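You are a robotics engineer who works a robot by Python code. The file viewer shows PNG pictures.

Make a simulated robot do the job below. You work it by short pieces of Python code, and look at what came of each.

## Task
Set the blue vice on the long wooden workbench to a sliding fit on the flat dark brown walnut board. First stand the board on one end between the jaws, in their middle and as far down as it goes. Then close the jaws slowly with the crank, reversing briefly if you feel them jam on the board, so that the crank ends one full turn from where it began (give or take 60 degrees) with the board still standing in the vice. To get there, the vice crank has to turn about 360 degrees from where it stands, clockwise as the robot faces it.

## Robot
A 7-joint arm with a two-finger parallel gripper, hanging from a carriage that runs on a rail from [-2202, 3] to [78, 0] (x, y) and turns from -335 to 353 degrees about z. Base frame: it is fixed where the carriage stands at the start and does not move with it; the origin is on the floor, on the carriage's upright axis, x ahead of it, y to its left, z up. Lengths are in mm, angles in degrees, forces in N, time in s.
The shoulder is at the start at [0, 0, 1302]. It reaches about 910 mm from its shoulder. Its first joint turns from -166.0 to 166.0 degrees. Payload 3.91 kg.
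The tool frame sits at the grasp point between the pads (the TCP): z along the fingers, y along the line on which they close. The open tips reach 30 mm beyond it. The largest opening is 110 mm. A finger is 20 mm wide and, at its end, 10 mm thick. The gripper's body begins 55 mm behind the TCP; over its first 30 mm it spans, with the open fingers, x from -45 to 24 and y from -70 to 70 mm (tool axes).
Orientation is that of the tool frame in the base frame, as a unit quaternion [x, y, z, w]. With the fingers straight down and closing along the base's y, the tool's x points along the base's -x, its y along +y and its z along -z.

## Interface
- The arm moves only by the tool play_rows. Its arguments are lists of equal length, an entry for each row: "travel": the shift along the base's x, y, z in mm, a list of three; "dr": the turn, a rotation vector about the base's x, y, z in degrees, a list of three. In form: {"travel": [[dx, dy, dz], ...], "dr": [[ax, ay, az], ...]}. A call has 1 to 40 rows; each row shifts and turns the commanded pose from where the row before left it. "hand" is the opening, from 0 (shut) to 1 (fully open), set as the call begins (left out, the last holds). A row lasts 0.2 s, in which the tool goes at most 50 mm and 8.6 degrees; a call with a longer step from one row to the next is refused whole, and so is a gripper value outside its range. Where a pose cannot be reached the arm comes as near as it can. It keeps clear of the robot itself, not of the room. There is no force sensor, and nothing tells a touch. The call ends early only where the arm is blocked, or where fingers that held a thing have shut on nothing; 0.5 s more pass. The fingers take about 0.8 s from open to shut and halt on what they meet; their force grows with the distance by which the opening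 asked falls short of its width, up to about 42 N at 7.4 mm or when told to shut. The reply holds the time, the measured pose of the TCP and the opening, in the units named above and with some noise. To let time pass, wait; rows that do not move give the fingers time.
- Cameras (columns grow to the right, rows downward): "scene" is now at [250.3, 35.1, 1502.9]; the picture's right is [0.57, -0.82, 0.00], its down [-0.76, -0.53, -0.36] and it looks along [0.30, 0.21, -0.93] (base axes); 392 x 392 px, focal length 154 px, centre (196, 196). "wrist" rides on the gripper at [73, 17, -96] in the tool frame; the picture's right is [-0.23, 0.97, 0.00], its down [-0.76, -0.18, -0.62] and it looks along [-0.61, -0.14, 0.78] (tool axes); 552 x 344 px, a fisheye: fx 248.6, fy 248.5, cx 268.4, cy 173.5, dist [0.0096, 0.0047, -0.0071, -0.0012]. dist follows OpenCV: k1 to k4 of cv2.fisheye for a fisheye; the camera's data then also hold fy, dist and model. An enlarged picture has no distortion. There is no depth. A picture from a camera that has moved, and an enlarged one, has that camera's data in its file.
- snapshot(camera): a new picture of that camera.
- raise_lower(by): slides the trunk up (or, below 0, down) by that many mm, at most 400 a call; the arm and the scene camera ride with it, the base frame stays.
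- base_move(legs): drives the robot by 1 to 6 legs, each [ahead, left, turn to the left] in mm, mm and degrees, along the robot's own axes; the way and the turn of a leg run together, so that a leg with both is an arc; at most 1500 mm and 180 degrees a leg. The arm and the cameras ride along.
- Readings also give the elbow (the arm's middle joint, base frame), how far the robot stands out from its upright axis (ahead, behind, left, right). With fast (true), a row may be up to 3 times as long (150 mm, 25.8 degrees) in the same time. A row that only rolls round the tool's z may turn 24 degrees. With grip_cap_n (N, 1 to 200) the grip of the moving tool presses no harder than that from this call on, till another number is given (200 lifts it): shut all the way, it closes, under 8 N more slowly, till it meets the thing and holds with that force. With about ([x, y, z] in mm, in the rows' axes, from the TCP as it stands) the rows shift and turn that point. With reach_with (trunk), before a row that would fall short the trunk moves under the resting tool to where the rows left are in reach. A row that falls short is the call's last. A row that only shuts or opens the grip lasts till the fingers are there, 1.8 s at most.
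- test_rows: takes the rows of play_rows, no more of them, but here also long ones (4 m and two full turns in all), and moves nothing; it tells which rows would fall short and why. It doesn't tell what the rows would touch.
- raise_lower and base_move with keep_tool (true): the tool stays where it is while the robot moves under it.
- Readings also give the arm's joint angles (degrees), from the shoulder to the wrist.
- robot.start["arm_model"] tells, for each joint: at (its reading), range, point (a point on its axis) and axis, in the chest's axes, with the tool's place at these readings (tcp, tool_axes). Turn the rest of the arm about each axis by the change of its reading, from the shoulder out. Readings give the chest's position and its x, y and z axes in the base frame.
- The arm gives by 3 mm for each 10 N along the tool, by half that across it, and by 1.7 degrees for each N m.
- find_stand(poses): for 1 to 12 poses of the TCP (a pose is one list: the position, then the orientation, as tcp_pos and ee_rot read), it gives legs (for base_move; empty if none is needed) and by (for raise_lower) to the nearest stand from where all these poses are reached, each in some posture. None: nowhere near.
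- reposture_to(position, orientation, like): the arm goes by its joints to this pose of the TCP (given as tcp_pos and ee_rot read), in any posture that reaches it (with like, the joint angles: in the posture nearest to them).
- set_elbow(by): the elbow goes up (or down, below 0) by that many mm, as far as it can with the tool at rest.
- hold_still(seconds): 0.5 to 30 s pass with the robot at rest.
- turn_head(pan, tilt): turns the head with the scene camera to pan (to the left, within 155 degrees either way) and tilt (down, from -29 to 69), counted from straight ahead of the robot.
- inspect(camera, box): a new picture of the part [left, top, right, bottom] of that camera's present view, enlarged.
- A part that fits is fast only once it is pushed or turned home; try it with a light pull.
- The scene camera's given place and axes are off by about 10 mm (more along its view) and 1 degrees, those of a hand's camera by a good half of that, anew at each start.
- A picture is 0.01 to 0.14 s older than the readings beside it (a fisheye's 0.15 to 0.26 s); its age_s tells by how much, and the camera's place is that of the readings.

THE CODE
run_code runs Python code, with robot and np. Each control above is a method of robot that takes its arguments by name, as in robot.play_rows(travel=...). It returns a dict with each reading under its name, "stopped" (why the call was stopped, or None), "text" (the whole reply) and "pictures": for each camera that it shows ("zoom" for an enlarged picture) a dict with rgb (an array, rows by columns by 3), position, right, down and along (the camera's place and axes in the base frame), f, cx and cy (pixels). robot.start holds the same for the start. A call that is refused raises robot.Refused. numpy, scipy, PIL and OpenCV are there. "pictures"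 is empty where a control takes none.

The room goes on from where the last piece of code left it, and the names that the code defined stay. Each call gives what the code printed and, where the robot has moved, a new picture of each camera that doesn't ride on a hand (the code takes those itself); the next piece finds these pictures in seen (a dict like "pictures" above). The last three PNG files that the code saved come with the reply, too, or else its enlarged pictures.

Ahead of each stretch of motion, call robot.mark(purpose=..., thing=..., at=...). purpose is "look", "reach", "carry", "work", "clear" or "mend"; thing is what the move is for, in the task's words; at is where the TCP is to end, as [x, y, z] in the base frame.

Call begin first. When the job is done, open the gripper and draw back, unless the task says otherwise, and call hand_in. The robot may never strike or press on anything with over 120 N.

Request:
begin()

```text
The code runs in /workdir/runs/start0.
time_s: 0.0
tcp_pos: [251.7, 375.3, 1206.6]
ee_rot: [0.0, 1.0, 0.0, 0.001]
grip_width: 109.9
joint angles: [-6.8, 81.8, -66.2, 109.4, 89.9, -115.2, 114.5]
elbow: [349.4, 73.1, 1266.6]
trunk travel left (down, up): [-224.0, 356.0]
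robot x, y, heading: [1.0, -0.1, -0.2]
stands out: [420.0, 94.0, 445.0, 94.0]
chest position: [-0.9, -0.1, 1302.2]
chest axes: [[1.0, 0.0, 0.0], [0.0, 1.0, 0.0], [0.0, 0.0, 1.0]]
head pan, tilt: [34.9, 68.8]
at 0 s; pictures: scene
```

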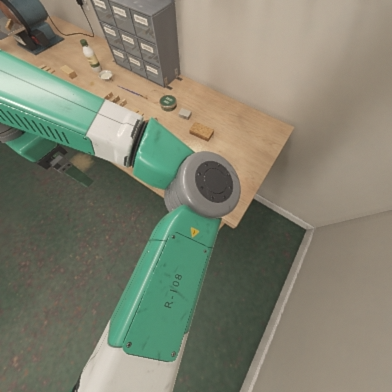

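```python
print({k:v for k,v in robot.start.items() if k not in('pictures',)})
from PIL import Image
def save(p,name,s=1):
    im=Image.fromarray(p['rgb'])
    if s!=1: im=im.resize((int(im.width*s),int(im.height*s)),Image.LANCZOS)
    im.save(name)
def cam(p): return {k:(np.round(v,4).tolist() if k!='model' else v) for k,v in p.items() if k!='rgb'}
r=robot.snapshot(camera='wrist'); p=r['pictures']['wrist']; print(cam(p)); save(p,'w.png',2)
r=robot.snapshot(camera='scene'); p=r['pictures']['scene']; print(cam(p)); save(p,'s.png',2.5)
```

```text
{'stopped': None, 'text': 'time_s: 0.0\ntcp_pos: [251.7, 375.3, 1206.6]\nee_rot: [0.0, 1.0, 0.0, 0.001]\ngrip_width: 109.9\njoint angles: [-6.8, 81.8, -66.2, 109.4, 89.9, -115.2, 114.5]\nelbow: [349.4, 73.1, 1266.6]\ntrunk travel left (down, up): [-224.0, 356.0]\nrobot x, y, heading: [1.0, -0.1, -0.2]\nstands out: [420.0, 94.0, 445.0, 94.0]\nchest position: [-0.9, -0.1, 1302.2]\nchest axes: [[1.0, 0.0, 0.0], [0.0, 1.0, 0.0], [0.0, 0.0, 1.0]]\nhead pan, tilt: [34.9, 68.8]', 'time_s': 0.0, 'tcp_pos': [251.7, 375.3, 1206.6], 'ee_rot': [0.0, 1.0, 0.0, 0.001], 'grip_width': 109.9, 'joint angles': [-6.8, 81.8, -66.2, 109.4, 89.9, -115.2, 114.5], 'elbow': [349.4, 73.1, 1266.6], 'trunk travel left (down, up)': [-224.0, 356.0], 'robot x, y, heading': [1.0, -0.1, -0.2], 'stands out': [420.0, 94.0, 445.0, 94.0], 'chest position': [-0.9, -0.1, 1302.2], 'chest axes': [[1.0, 0.0, 0.0], [0.0, 1.0, 0.0], [0.0, 0.0, 1.0]], 'head pan, tilt': [34.9, 68.8], 'arm_model': {'at': [-6.83, 81.82, -66.16, 109.37, 89.92, -115.17, 114.46], 'range': [[-164.0, 164.0], [-66.0, 124.0], [-147.0, 147.0], [2.0, 147.0], [-164.0, 164.0], [-115.0, 115.0], [-172.0, 172.0]], 'point': [[0.0, 0.0, 102.8], [0.0, 0.0, 0.0], [104.8, 12.6, -15.2], [347.5, 76.2, -35.5], [340.4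, 182.6, 11.2], [252.6, 375.6, 110.6], [252.6, 375.5, 40.6]], 'axis': [[0.0, 0.0, -1.0], [0.119, -0.9929, 0.0], [0.9828, 0.1177, -0.1422], [0.1772, -0.3859, 0.9054], [-0.3748, 0.8242, 0.4246], [0.9103, 0.414, -0.0002], [0.0001, -0.0007, -1.0]], 'slides': [False, False, False, False, False, False, False], 'tcp': [252.6, 375.5, -94.4], 'tool_axes': [[-1.0, -0.0001, -0.0001], [-0.0001, 1.0, -0.0007], [0.0001, -0.0007, -1.0]]}}
{'position': [178.9, 393.6, 1303.6], 'right': [0.2268, 0.974, -0.0006], 'down': [0.7621, -0.1771, 0.6227], 'along': [0.6064, -0.1416, -0.7824], 'f': 248.6, 'cx': 268.4, 'cy': 173.5, 'fy': 248.5, 'dist': [0.0096, 0.0047, -0.0071, -0.0012], 'model': 'fisheye', 'age_s': 0.183}
{'position': [250.3, 35.1, 1502.9], 'right': [0.5723, -0.8201, 0.0], 'down': [-0.7643, -0.5334, -0.3624], 'along': [0.2972, 0.2074, -0.932], 'f': 154.1, 'cx': 196.0, 'cy': 196.0, 'age_s': 0.106}
at 0 s; pictures: w.png, s.png
```

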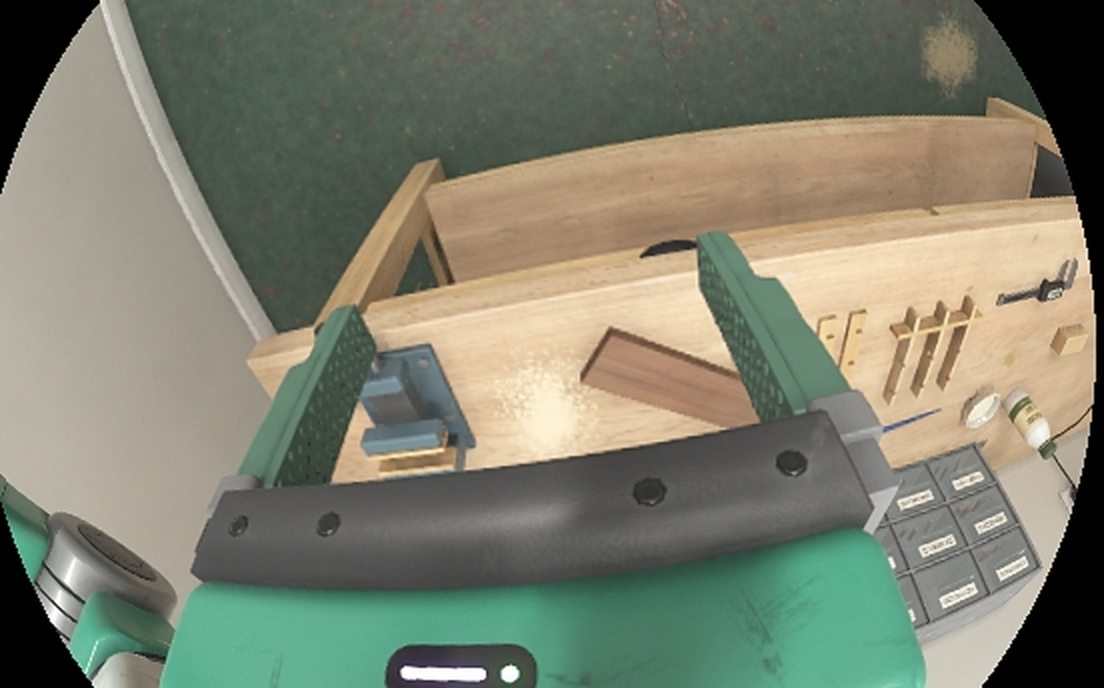

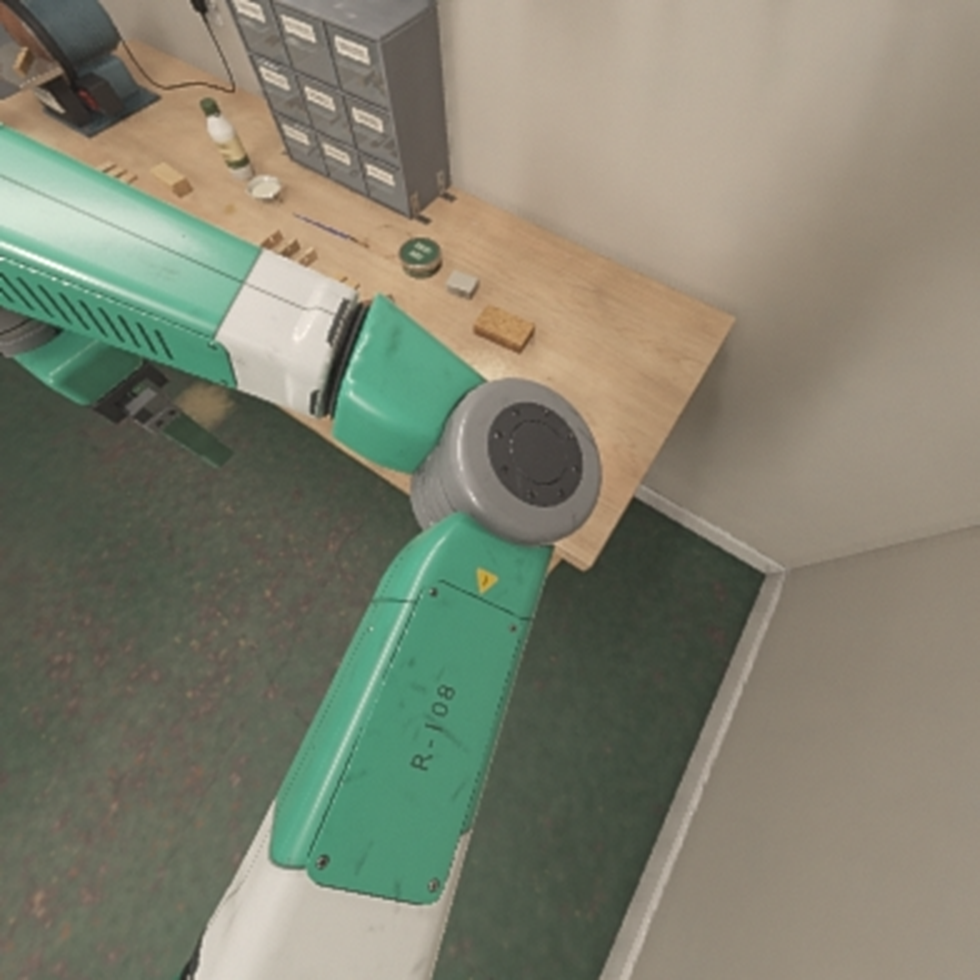

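```python
import cv2
from scipy.spatial.transform import Rotation as Rot
np.set_printoptions(precision=2,suppress=True)
def ray(p,u,v):
    if p.get('model')=='fisheye':
        K=np.array([[p['f'],0,p['cx']],[0,p['fy'],p['cy']],[0,0,1]])
        x,y=cv2.fisheye.undistortPoints(np.array([[[u,v]]],float),K,np.array(p['dist']))[0,0]
    else:
        x=(u-p['cx'])/p['f'];y=(v-p['cy'])/p.get('fy',p['f'])
    d=x*np.array(p['right'])+y*np.array(p['down'])+np.array(p['along'])
    return np.array(p['position'],float),d/np.linalg.norm(d)
def onz(p,u,v,z):
    o,d=ray(p,u,v); return o+d*(z-o[2])/d[2]
def proj(p,X):
    X=np.atleast_2d(np.array(X,float))-np.array(p['position'])
    c=np.stack([X@np.array(p['right']),X@np.array(p['down']),X@np.array(p['along'])],1)
    if p.get('model')=='fisheye':
        r=np.hypot(c[:,0],c[:,1]);th=np.arctan2(r,c[:,2]);k=p['dist']
        td=th*(1+k[0]*th**2+k[1]*th**4+k[2]*th**6+k[3]*th**8)
        return np.stack([p['cx']+p['f']*td*c[:,0]/r,p['cy']+p['fy']*td*c[:,1]/r],1)
    return np.stack([p['cx']+p['f']*c[:,0]/c[:,2],p['cy']+p.get('fy',p['f'])*c[:,1]/c[:,2]],1)
def tri(obs):
    A=np.zeros((3,3));b=np.zeros(3);rs=[]
    for p,u,v in obs:
        o,d=ray(p,u,v);M=np.eye(3)-np.outer(d,d);A+=M;b+=M@o;rs.append((o,M))
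    X=np.linalg.solve(A,b);return X,[round(float(np.linalg.norm(M@(X-o))),1) for o,M in rs]
def zoom(c,box,name=None):
    p=robot.inspect(camera=c,box=box)['pictures']['zoom']
    if name: save(p,name)
    print(name,p['rgb'].shape,cam(p))
    return p
W0=robot.snapshot(camera='wrist')['pictures']['wrist']
S0=robot.snapshot(camera='scene')['pictures']['scene']
Z0a=zoom('wrist',[145,145,255,255],'a.png')
Z0b=zoom('wrist',[280,110,400,230],'b.png')
Z0c=zoom('scene',[150,80,310,240],'c.png')
```

```text
a.png (552, 552, 3) {'position': [178.9, 393.6, 1303.6], 'right': [0.2268, 0.974, -0.0006], 'down': [0.7621, -0.1771, 0.6227], 'along': [0.6064, -0.1416, -0.7824], 'f': 1086.6, 'cx': 610.7, 'cy': 142.4, 'age_s': 0.183}
b.png (552, 552, 3) {'position': [178.9, 393.6, 1303.6], 'right': [0.2268, 0.974, -0.0006], 'down': [0.7621, -0.1771, 0.6227], 'along': [0.6064, -0.1416, -0.7824], 'f': 1002.4, 'cx': -47.1, 'cy': 292.5, 'age_s': 0.183}
c.png (392, 392, 3) {'position': [250.3, 35.1, 1502.9], 'right': [0.5723, -0.8201, 0.0], 'down': [-0.7643, -0.5334, -0.3624], 'along': [0.2972, 0.2074, -0.932], 'f': 377.6, 'cx': 112.7, 'cy': 284.2, 'age_s': 0.106}
at 0 s; pictures: a.png, b.png, c.png
```

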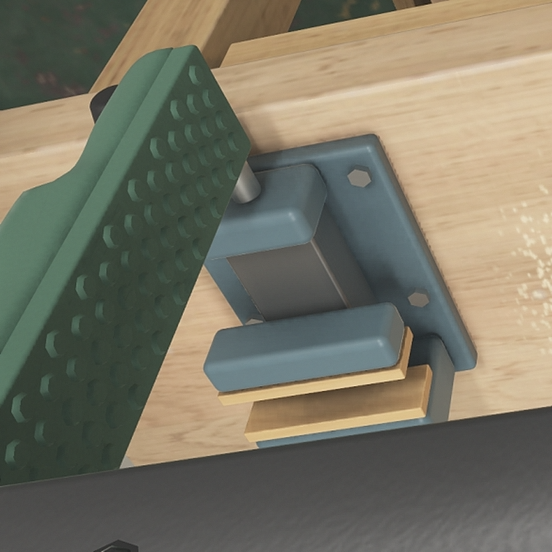

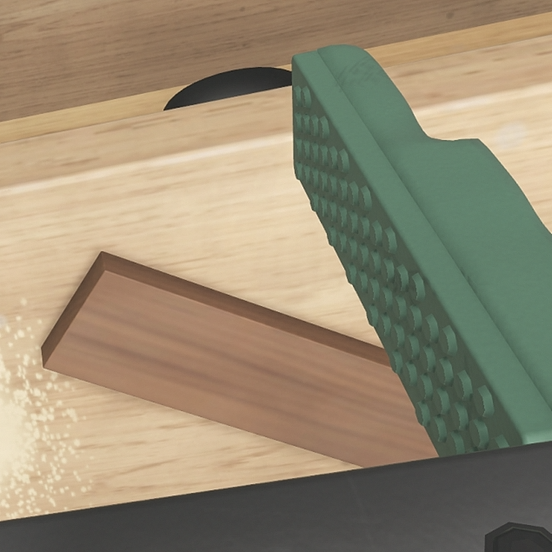

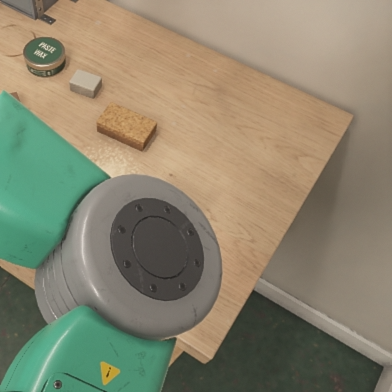

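```python
print('corner',tri([(Z0c,207,361),(W0,124,181)]))
print('pot',tri([(S0,265/2.5,186/2.5),(W0,982/2,410/2)]))
print('brush end',tri([(S0,295/2.5,215/2.5),(W0,940/2,410/2)]))
print('block',tri([(S0,171/2.5,175/2.5),(W0,1071/2,343/2)]))
for z in (850,880,900):
  print(z,[onz(Z0b,*q,z) for q in [(103,251),(41,349),(385,347)]],[onz(Z0a,*q,z) for q in [(375,134),(478,368),(253,155)]])
print(W0['rgb'].shape)
```

```text
corner (array([429.23, -26.16, 897.32]), [7.7, 7.7])
pot (array([715.02, 941.74, 961.2 ]), [11.1, 11.1])
brush end (array([704.26, 857.54, 942.13]), [7.5, 7.5])
block (array([ 615.58, 1107.63,  972.99]), [13.0, 13.0])
850 [array([520.56, 400.1 , 850.  ]), array([585.12, 353.56, 850.  ]), array([630.56, 556.33, 850.  ])] [array([496.62, 191.03, 850.  ]), array([690.77, 187.08, 850.  ]), array([495.3 , 121.85, 850.  ])]
880 [array([497.97, 399.67, 880.  ]), array([558.25, 356.2 , 880.  ]), array([600.69, 545.56, 880.  ])] [array([475.61, 204.42, 880.  ]), array([656.91, 200.74, 880.  ]), array([474.38, 139.82, 880.  ])]
900 [array([482.9 , 399.38, 900.  ]), array([540.34, 357.97, 900.  ]), array([580.77, 538.39, 900.  ])] [array([461.6 , 213.35, 900.  ]), array([634.35, 209.85, 900.  ]), array([460.42, 151.81, 900.  ])]
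(344, 552, 3)
at 0 s; pictures: none, as the robot has not moved
```

```python
AM=robot.start['arm_model']
def fk(q,chest=np.array([-0.9,-0.1,1302.2])):
    R=np.eye(3);t=np.zeros(3);pts=[]
    for i in range(7):
        a=np.array(AM['axis'][i]);a=a/np.linalg.norm(a);p=np.array(AM['point'][i])
        pts.append(R@p+t+chest)
        Ri=Rot.from_rotvec(a*np.radians(q[i]-AM['at'][i])).as_matrix()
        t=R@(p-Ri@p)+t;R=R@Ri
    return R@np.array(AM['tcp'])+t+chest,R@np.array(AM['tool_axes']).T,np.array(pts)
def frame(z,x):
    z=np.array(z,float);z/=np.linalg.norm(z);x=np.array(x,float);x=x-z*(x@z);x/=np.linalg.norm(x)
    return Rot.from_matrix(np.stack([x,np.cross(z,x),z],1))
Zup=np.array([0,0,1.])
for z in (920,935): print(onz(Z0c,17,93,z),[onz(Z0b,*q,z) for q in [(106,268),(45,368),(392,366)]])
L=np.array([0.575,0.818,0]);al=np.radians(25)
Rpick=frame(-Zup*np.cos(al)+L*np.sin(al),-L)
Rplace=frame([np.cos(al),0,-np.sin(al)],Zup)
P0=np.array(robot.start['tcp_pos']);R0=Rot.from_quat(robot.start['ee_rot'])
def test(poses,P=None,R=None):
    tr=[];dr=[]
    for p,r in poses:
        tr.append((np.array(p)-P).tolist());dr.append((r*R.inv()).as_rotvec(degrees=True).tolist());P=np.array(p);R=r
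    print(np.array(dr))
    return robot.test_rows(travel=tr,dr=dr)
r=test([([490,380,1050],Rpick),([510,400,950],Rpick),([510,400,1150],Rpick),([540,170,1230],Rplace),([540,170,1130],Rplace)],P0,R0)
print(r)
```

```text
[670.18 568.82 920.  ] [array([478.2 , 399.13, 920.  ]), array([535.95, 359.47, 920.  ]), array([575.32, 535.21, 920.  ])]
[659.37 555.08 935.  ] [array([466.5 , 398.91, 935.  ]), array([521.99, 360.8 , 935.  ]), array([559.82, 529.67, 935.  ])]
[[ 11.91 -22.94  54.  ]
 [  0.     0.     0.  ]
 [  0.     0.     0.  ]
 [-94.22 -48.94  94.23]
 [  0.     0.     0.  ]]
{'stopped': None, 'text': 'every row is in reach', 'every row is in reach': '', 'pictures': {}}
at 0 s; pictures: scene
```

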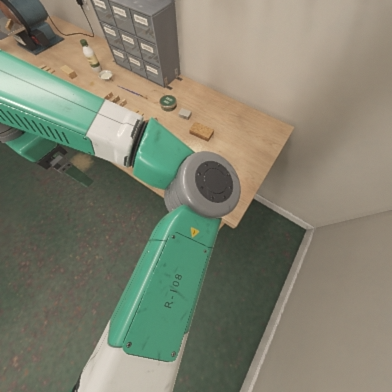

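```python
from scipy.spatial.transform import Slerp
Rc0=np.stack([W0['right'],W0['down'],W0['along']],1)
Rtc=R0.as_matrix().T@Rc0; ptc=R0.inv().apply(np.array(W0['position'])-P0); print(Rtc,ptc)
def vcam(P,R):
    M=R.as_matrix()@Rtc;d=dict(W0);d.update(position=np.array(P)+R.apply(ptc),right=M[:,0],down=M[:,1],along=M[:,2]);return d
Ppre=np.array([490,375,1060.])
sl=Slerp([0,1],Rot.concatenate([R0,Rpick]))
for s,sr in [(0.3,0.2),(0.4,0.3),(0.5,0.2),(0.5,0.35),(0.6,0.3),(0.7,0.5),(1,1)]:
    c=vcam(P0+(Ppre-P0)*s,sl(sr))
    print(s,sr,(proj(c,[[540,190,1030],[400,170,980],[478,399,920],[670,568,920]])*2).round().tolist())
```

```text
[[-0.23 -0.76 -0.6 ]
 [ 0.97 -0.18 -0.14]
 [ 0.   -0.62  0.78]] [ 72.61  18.3  -97.15]
0.3 0.2 [[306.0, 445.0], [237.0, 267.0], [556.0, 281.0], [706.0, 414.0]]
0.4 0.3 [[257.0, 420.0], [191.0, 221.0], [535.0, 256.0], [679.0, 406.0]]
0.5 0.2 [[272.0, 438.0], [193.0, 232.0], [559.0, 251.0], [724.0, 406.0]]
0.5 0.35 [[224.0, 404.0], [158.0, 183.0], [528.0, 234.0], [671.0, 400.0]]
0.6 0.3 [[220.0, 411.0], [145.0, 177.0], [542.0, 222.0], [699.0, 399.0]]
0.7 0.5 [[136.0, 354.0], [86.0, 72.0], [518.0, 179.0], [644.0, 385.0]]
1 1 [[-72.0, 154.0], [182.0, -232.0], [562.0, 63.0], [542.0, 339.0]]
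at 0 s; pictures: none, as the robot has not moved
```

```python
class St: pass
st=St(); st.P=P0.copy(); st.R=R0; st.last=robot.start
def show(r):
    print({k:r[k] for k in ('stopped','time_s','tcp_pos','ee_rot','grip_width','joint angles','elbow','chest position') if k in r})
def rows_from(Ps,Rs):
    tr=[];dr=[];P=st.P;R=st.R
    for p,r in zip(Ps,Rs):
        tr.append((np.array(p)-P).tolist());dr.append((r*R.inv()).as_rotvec(degrees=True).tolist());P=np.array(p,float);R=r
    return tr,dr,P,R
def play(Ps,Rs,**kw):
    tr,dr,P,R=rows_from(Ps,Rs)
    r=robot.play_rows(travel=tr,dr=dr,**kw); st.P=P; st.R=R; st.last=r; show(r)
    print('cmd',st.P,'err',np.array(r['tcp_pos'])-st.P,(Rot.from_quat(r['ee_rot'])*st.R.inv()).as_rotvec(degrees=True))
    if r['stopped']: print(r['text'])
    return r
def line(P,R=None,v=35,w=7,nmin=2):
    P=np.array(P,float);R=st.R if R is None else R
    d=np.linalg.norm(P-st.P);a=np.degrees((R*st.R.inv()).magnitude())
    n=max(nmin,int(np.ceil(1.25*max(d/v,a/w))))
    t=np.arange(1,n+1)/n;s=0.5*t+0.5*(3*t**2-2*t**3)
    sl=Slerp([0,1],Rot.concatenate([st.R,R]))
    return [st.P+(P-st.P)*k for k in s],[sl(min(k,1)) for k in s]
def go(P,R=None,v=35,w=7,nmin=2,**kw): return play(*line(P,R,v,w,nmin),**kw)
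def snap(c='wrist',name=None,s=2):
    p=robot.snapshot(camera=c)['pictures'][c]
    if name: save(p,name,s)
    return p
robot.mark(purpose='reach',thing='walnut board',at=[515,405,950])
r=go(P0+(Ppre-P0)*0.62,sl(0.42))
W1=snap('wrist','w.png'); S1=snap('scene','s.png',2.5)
```

```text
{'stopped': None, 'time_s': 2.1, 'tcp_pos': [401.1, 374.5, 1115.5], 'ee_rot': [-0.197, 0.976, 0.043, 0.081], 'grip_width': 109.9, 'joint angles': [5.0, 87.7, -85.5, 99.1, 79.8, -88.6, 70.9], 'elbow': [356.2, 6.2, 1290.0], 'chest position': [-0.6, 0.2, 1301.0]}
cmd [ 399.45  375.11 1115.71] err [ 1.65 -0.61 -0.21] [-0.14  0.36  0.09]
at 2 s; pictures: scene, w.png, s.png
```

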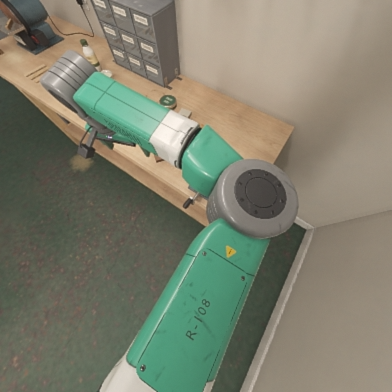

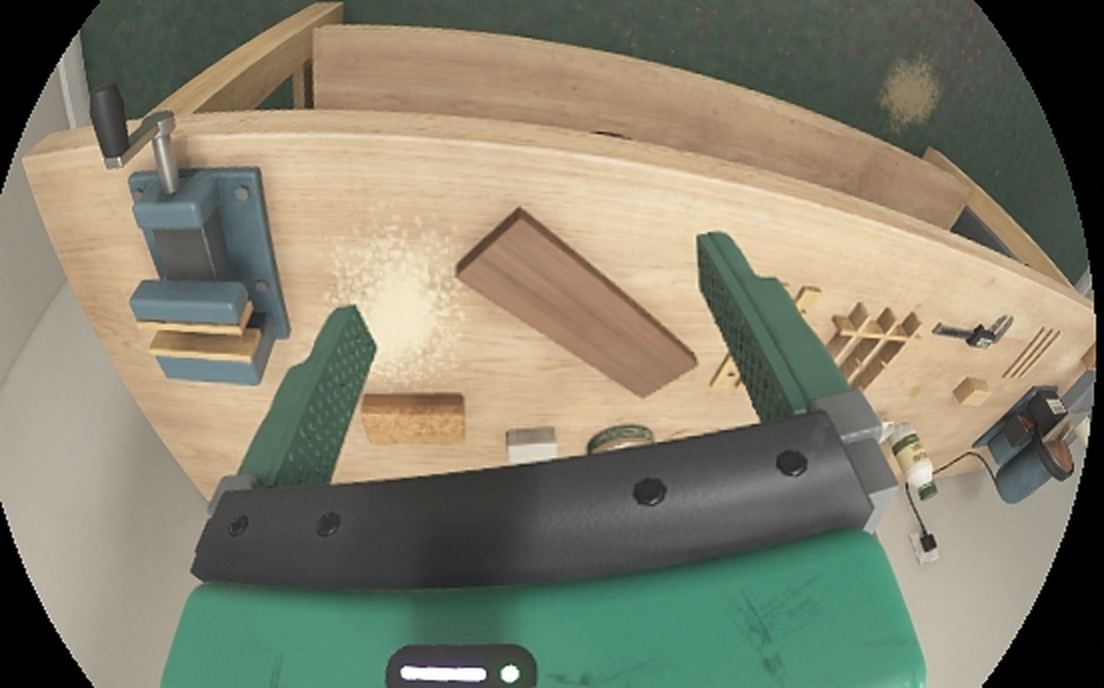

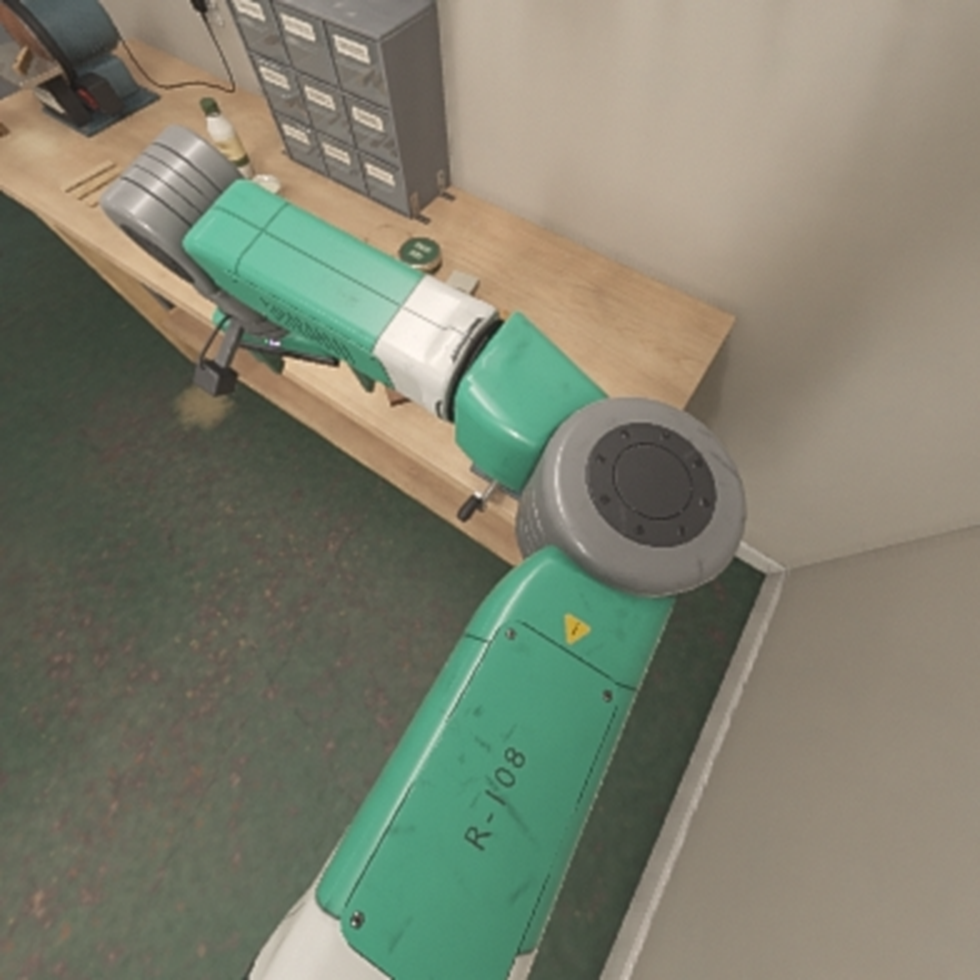

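```python
def zoom(c,box,name=None,s=2):
    rr=robot.inspect(camera=c,box=box);p=rr['pictures']['zoom']
    if name: save(p,name,s)
    print(name,p['rgb'].shape,cam(p))
    return p
r1=st.last
Z1a=zoom('wrist',[35,35,145,145],'a.png')
Z1b=zoom('wrist',[55,110,155,210],'b.png')
Z1c=zoom('wrist',[220,85,360,225],'c.png')
Z1s=zoom('scene',[160,165,225,230])
print(cam(W1))
```

```text
a.png (552, 552, 3) {'position': [314.2, 354.0, 1198.5], 'right': [-0.1749, 0.9803, 0.092], 'down': [0.6721, 0.0506, 0.7387], 'along': [0.7194, 0.191, -0.6677], 'f': 503.3, 'cx': 824.8, 'cy': 552.2, 'age_s': 0.18}
b.png (552, 552, 3) {'position': [314.2, 354.0, 1198.5], 'right': [-0.1749, 0.9803, 0.092], 'down': [0.6721, 0.0506, 0.7387], 'along': [0.7194, 0.191, -0.6677], 'f': 796.8, 'cx': 942.1, 'cy': 337.2, 'age_s': 0.18}
c.png (552, 552, 3) {'position': [314.2, 354.0, 1198.5], 'right': [-0.1749, 0.9803, 0.092], 'down': [0.6721, 0.0506, 0.7387], 'along': [0.7194, 0.191, -0.6677], 'f': 904.8, 'cx': 186.3, 'cy': 352.6, 'age_s': 0.18}
None (392, 392, 3) {'position': [250.3, 35.1, 1501.8], 'right': [0.5723, -0.8201, 0.0], 'down': [-0.7643, -0.5334, -0.3624], 'along': [0.2972, 0.2074, -0.932], 'f': 929.5, 'cx': 217.1, 'cy': 187.0, 'age_s': 0.137}
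{'position': [314.2, 354.0, 1198.5], 'right': [-0.1749, 0.9803, 0.092], 'down': [0.6721, 0.0506, 0.7387], 'along': [0.7194, 0.191, -0.6677], 'f': 248.6, 'cx': 268.4, 'cy': 173.5, 'fy': 248.5, 'dist': [0.0096, 0.0047, -0.0071, -0.0012], 'model': 'fisheye', 'age_s': 0.18}
at 2 s; pictures: a.png, b.png, c.png
```

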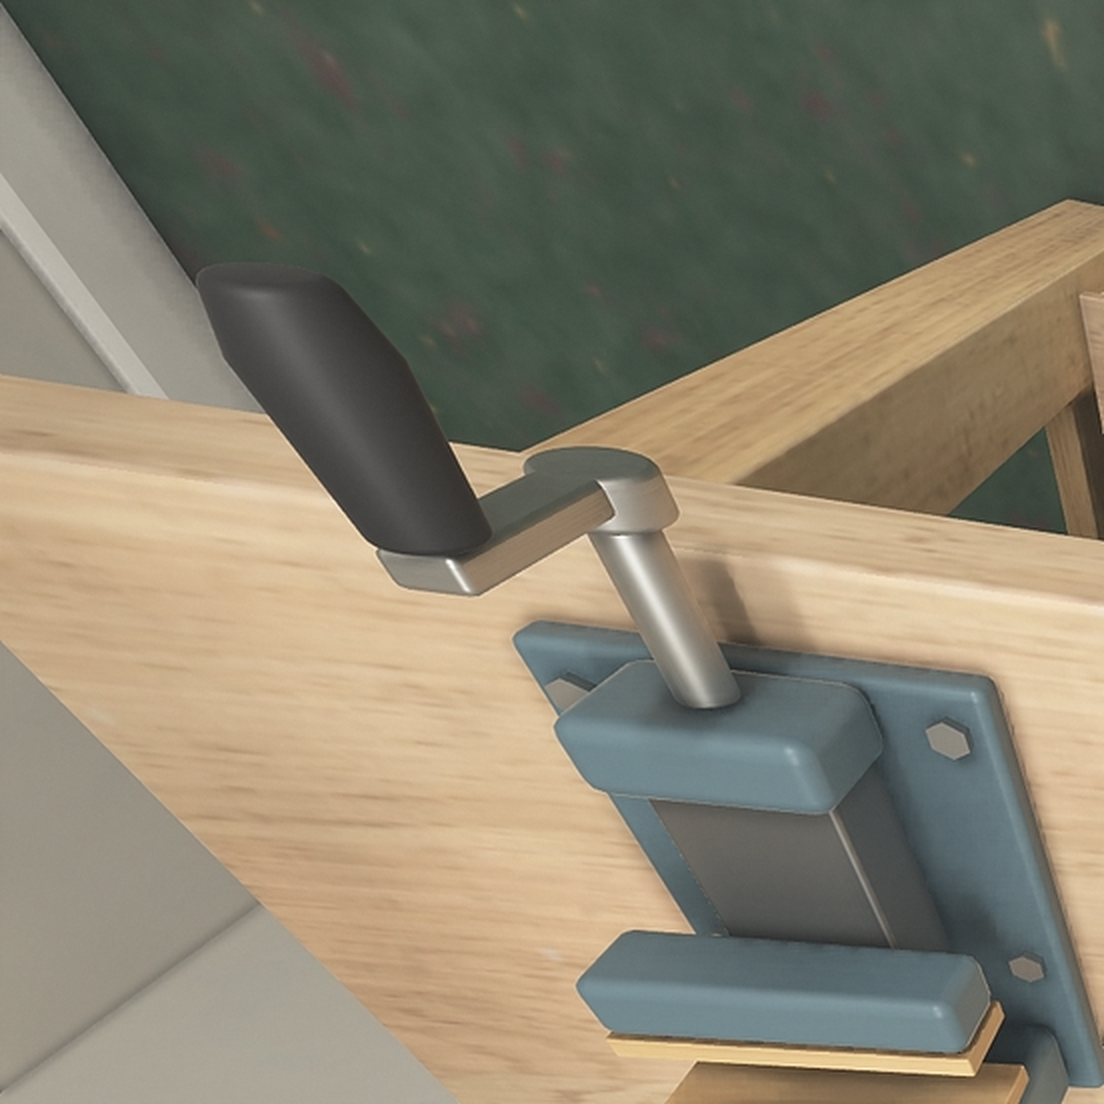

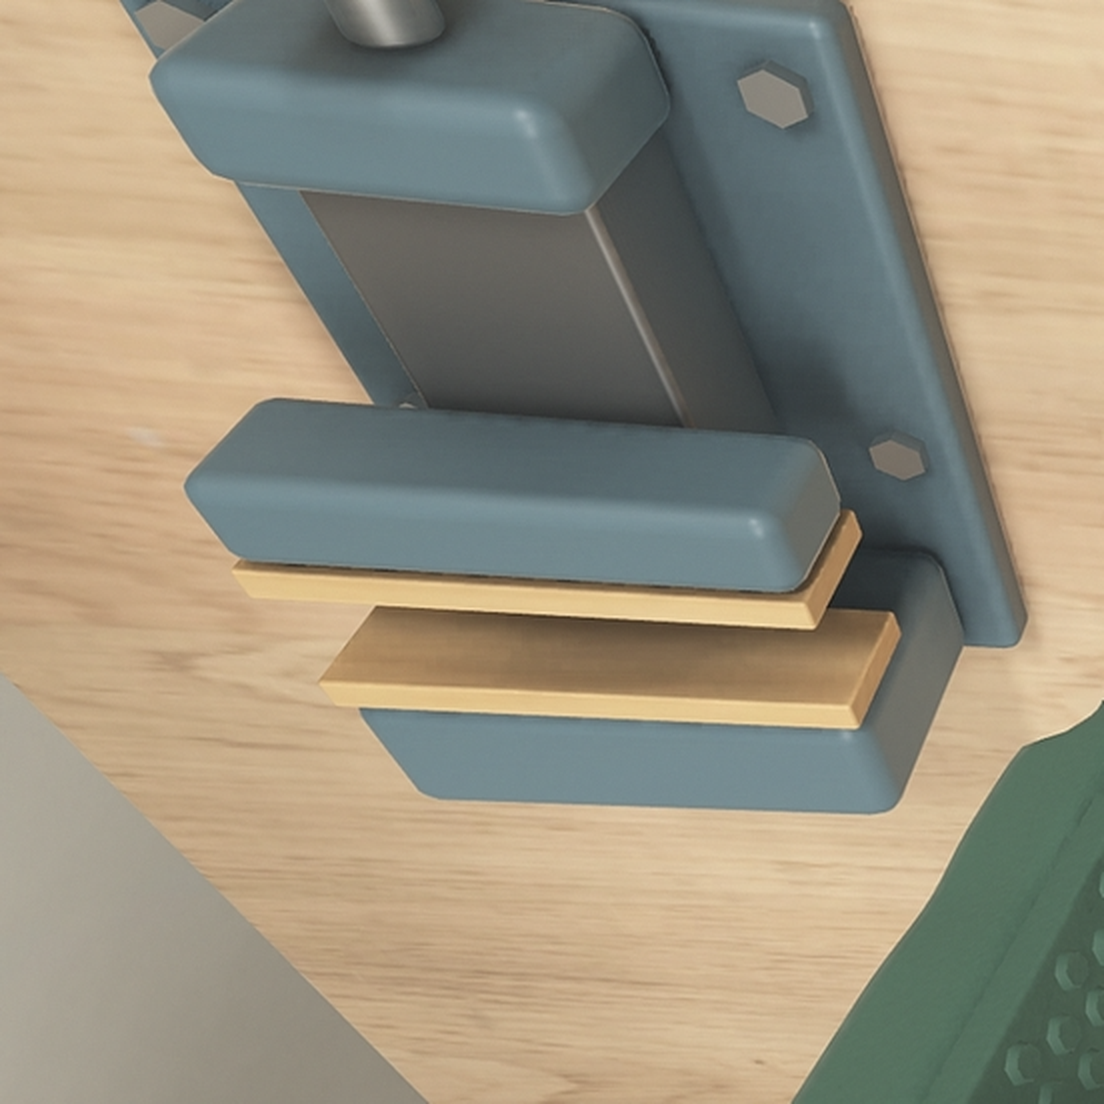

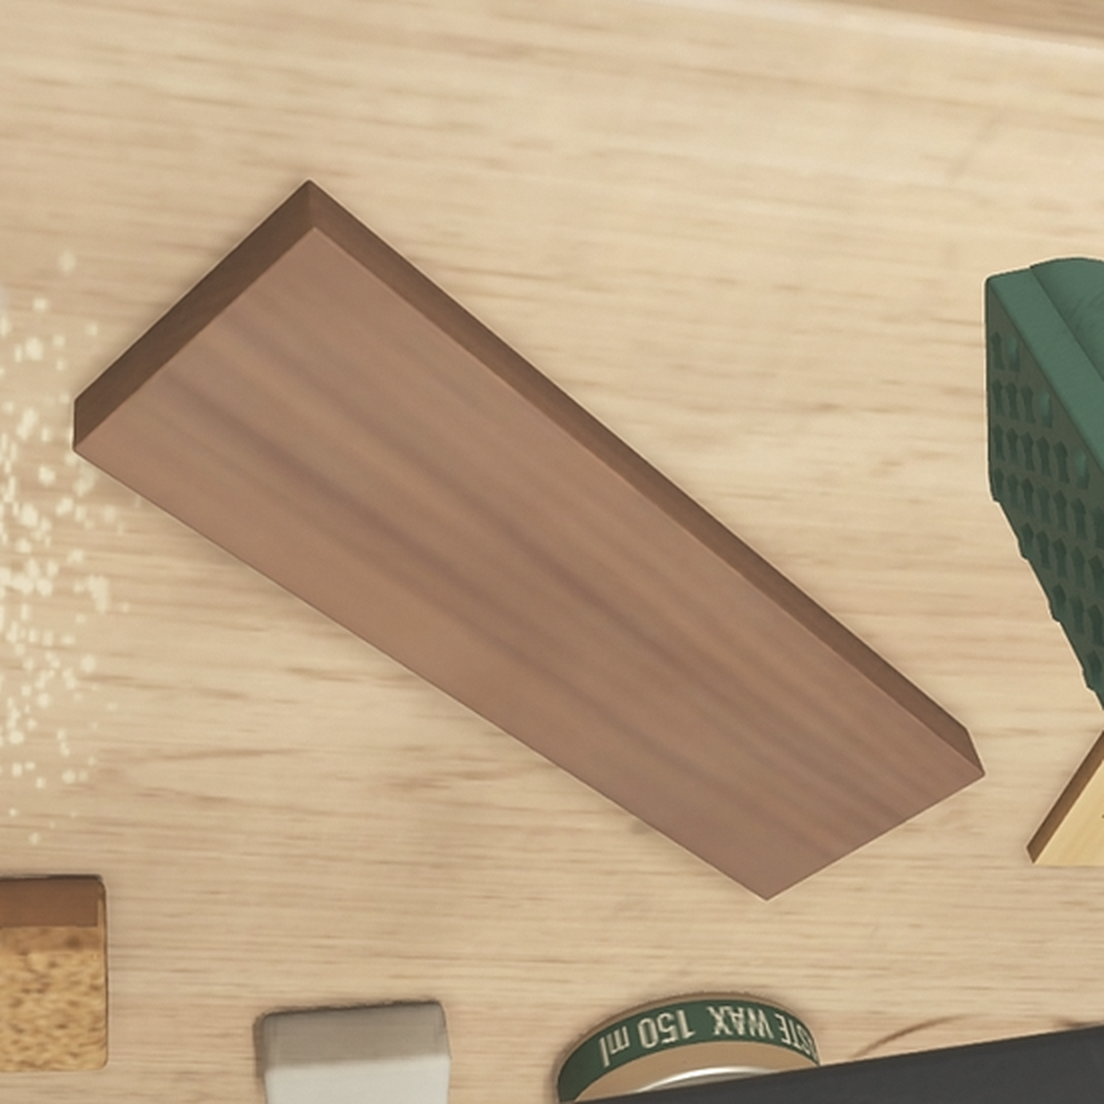

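```python
save(Z0a,'a.png',2);save(Z0b,'b.png',2);save(Z1s,'c.png',2)
```

```text
at 2 s; pictures: a.png, b.png, c.png
```

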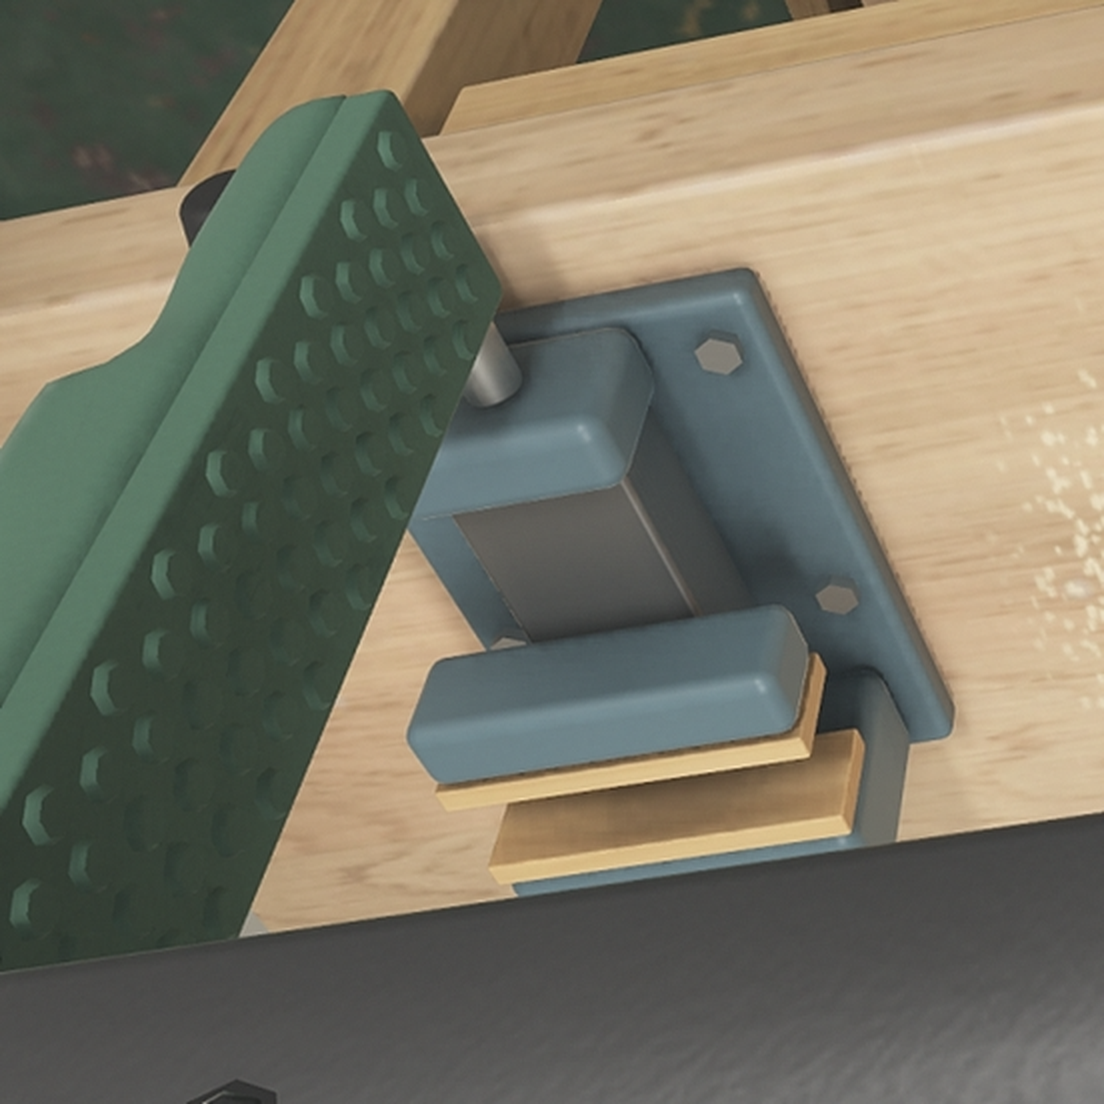

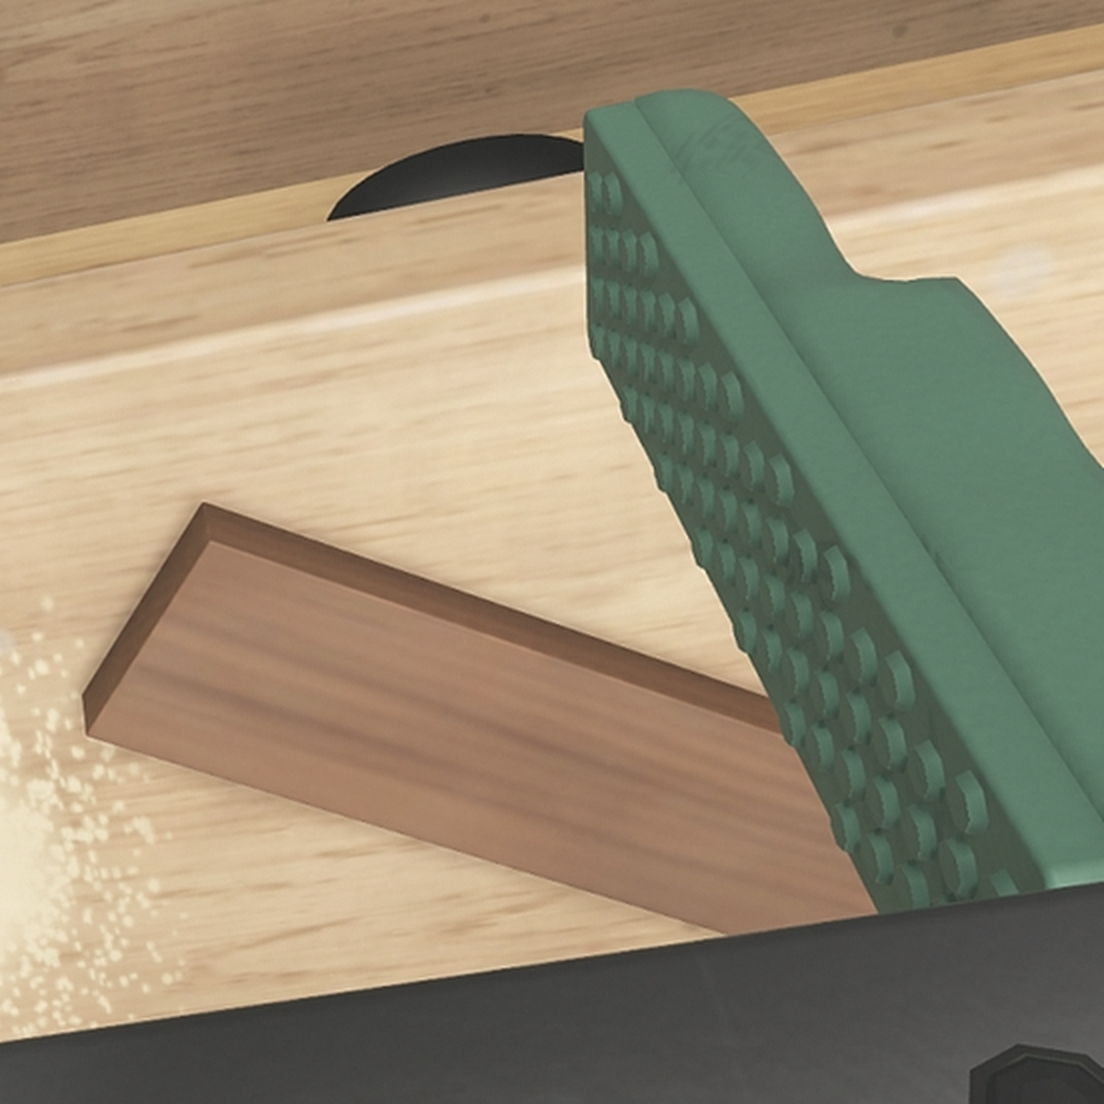

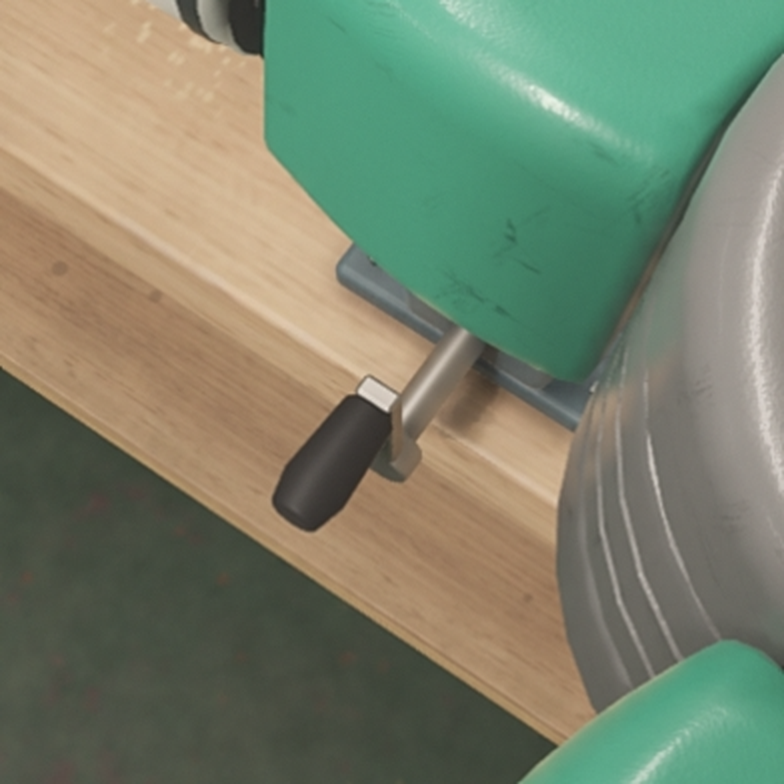

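```python
def T(*o): 
    X,e=tri([(p,u/2,v/2) for p,u,v in o]); return X,e
print('A bot',T((Z0b,205,502),(Z1c,309,179)))
print('A top',T((Z0b,210,540),(Z1c,316,227)))
print('B bot',T((Z0b,82,696),(Z1c,75,400)))
print('B top',T((Z0b,86,736),(Z1c,74,451)))
print('bolt1',T((Z0a,718,356),(Z1b,773,98)))
print('bolt2',T((Z0a,836,598),(Z1b,897,458)))
print('near jaw inner L',T((Z0a,809,757),(Z1b,815,629)))
print('near jaw inner R',T((Z0a,445,810),(Z1b,244,597)))
print('far jaw inner L',T((Z0a,843,817),(Z1b,851,704)))
print('far jaw inner R',T((Z0a,489,865),(Z1b,319,681)))
print('far jaw outer L',T((Z0a,851,834),(Z1b,860,728)))
print('far jaw outer R',T((Z0a,498,884),(Z1b,333,707)))
print('far jaw bottom L',T((Z0a,857,730),(Z1b,892,612)))
print(2*proj(Z0a,P0+R0.apply([[10,-55,30],[-10,-55,30]])),2*proj(Z0b,P0+R0.apply([[10,55,30],[-10,55,30]])))
print('knob end',T((Z1a,265,280),(Z1s,297,512)))
print('arm top',T((Z1a,425,575),(Z1s,378,393)))
```

```text
A bot (array([500.27, 401.92, 881.83]), [3.9, 3.9])
A top (array([497.23, 401.31, 902.62]), [4.3, 4.3])
B bot (array([550.6 , 359.63, 892.58]), [4.0, 4.0])
B top (array([547.04, 359.79, 912.92]), [4.1, 4.1])
bolt1 (array([527.7 , 170.28, 843.28]), [1.9, 1.9])
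bolt2 (array([685.96, 139.55, 783.1 ]), [1.3, 1.3])
near jaw inner L (array([706.45, 129.43, 836.9 ]), [1.2, 1.2])
near jaw inner R (array([620.82,  62.77, 913.12]), [2.2, 2.2])
far jaw inner L (array([746.46, 126.81, 831.4 ]), [1.7, 1.7])
far jaw inner R (array([651.35,  61.6 , 910.29]), [2.7, 2.7])
far jaw outer L (array([759.88, 125.08, 829.21]), [2.4, 2.4])
far jaw outer R (array([659.84,  60.85, 910.96]), [2.8, 2.8])
far jaw bottom L (array([761.52, 119.1 , 777.53]), [0.4, 0.4])
[[382.83  17.21]
 [507.86 244.84]] [[664.65  13.89]
 [664.06 273.69]]
knob end (array([369.72, 162.22, 973.36]), [10.0, 10.0])
arm top (array([411.51, 163.63, 981.09]), [9.5, 9.5])
at 2 s; pictures: none, as the robot has not moved
```

```python
F1l=zoom('wrist',[105,145,205,245],'a.png')
F1r=zoom('wrist',[335,110,440,215],'b.png')
F1m=zoom('wrist',[90,100,460,340],'c.png')
```

```text
a.png (552, 552, 3) {'position': [314.2, 354.0, 1198.5], 'right': [-0.1749, 0.9803, 0.092], 'down': [0.6721, 0.0506, 0.7387], 'along': [0.7194, 0.191, -0.6677], 'f': 1037.7, 'cx': 822.9, 'cy': 165.6, 'age_s': 0.18}
b.png (552, 552, 3) {'position': [314.2, 354.0, 1198.5], 'right': [-0.1749, 0.9803, 0.092], 'down': [0.6721, 0.0506, 0.7387], 'along': [0.7194, 0.191, -0.6677], 'f': 971.2, 'cx': -266.6, 'cy': 329.7, 'age_s': 0.18}
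c.png (552, 552, 3) {'position': [314.2, 354.0, 1198.5], 'right': [-0.1749, 0.9803, 0.092], 'down': [0.6721, 0.0506, 0.7387], 'along': [0.7194, 0.191, -0.6677], 'f': 240.5, 'cx': 259.4, 'cy': 194.9, 'age_s': 0.18}
at 2 s; pictures: a.png, b.png, c.png
```

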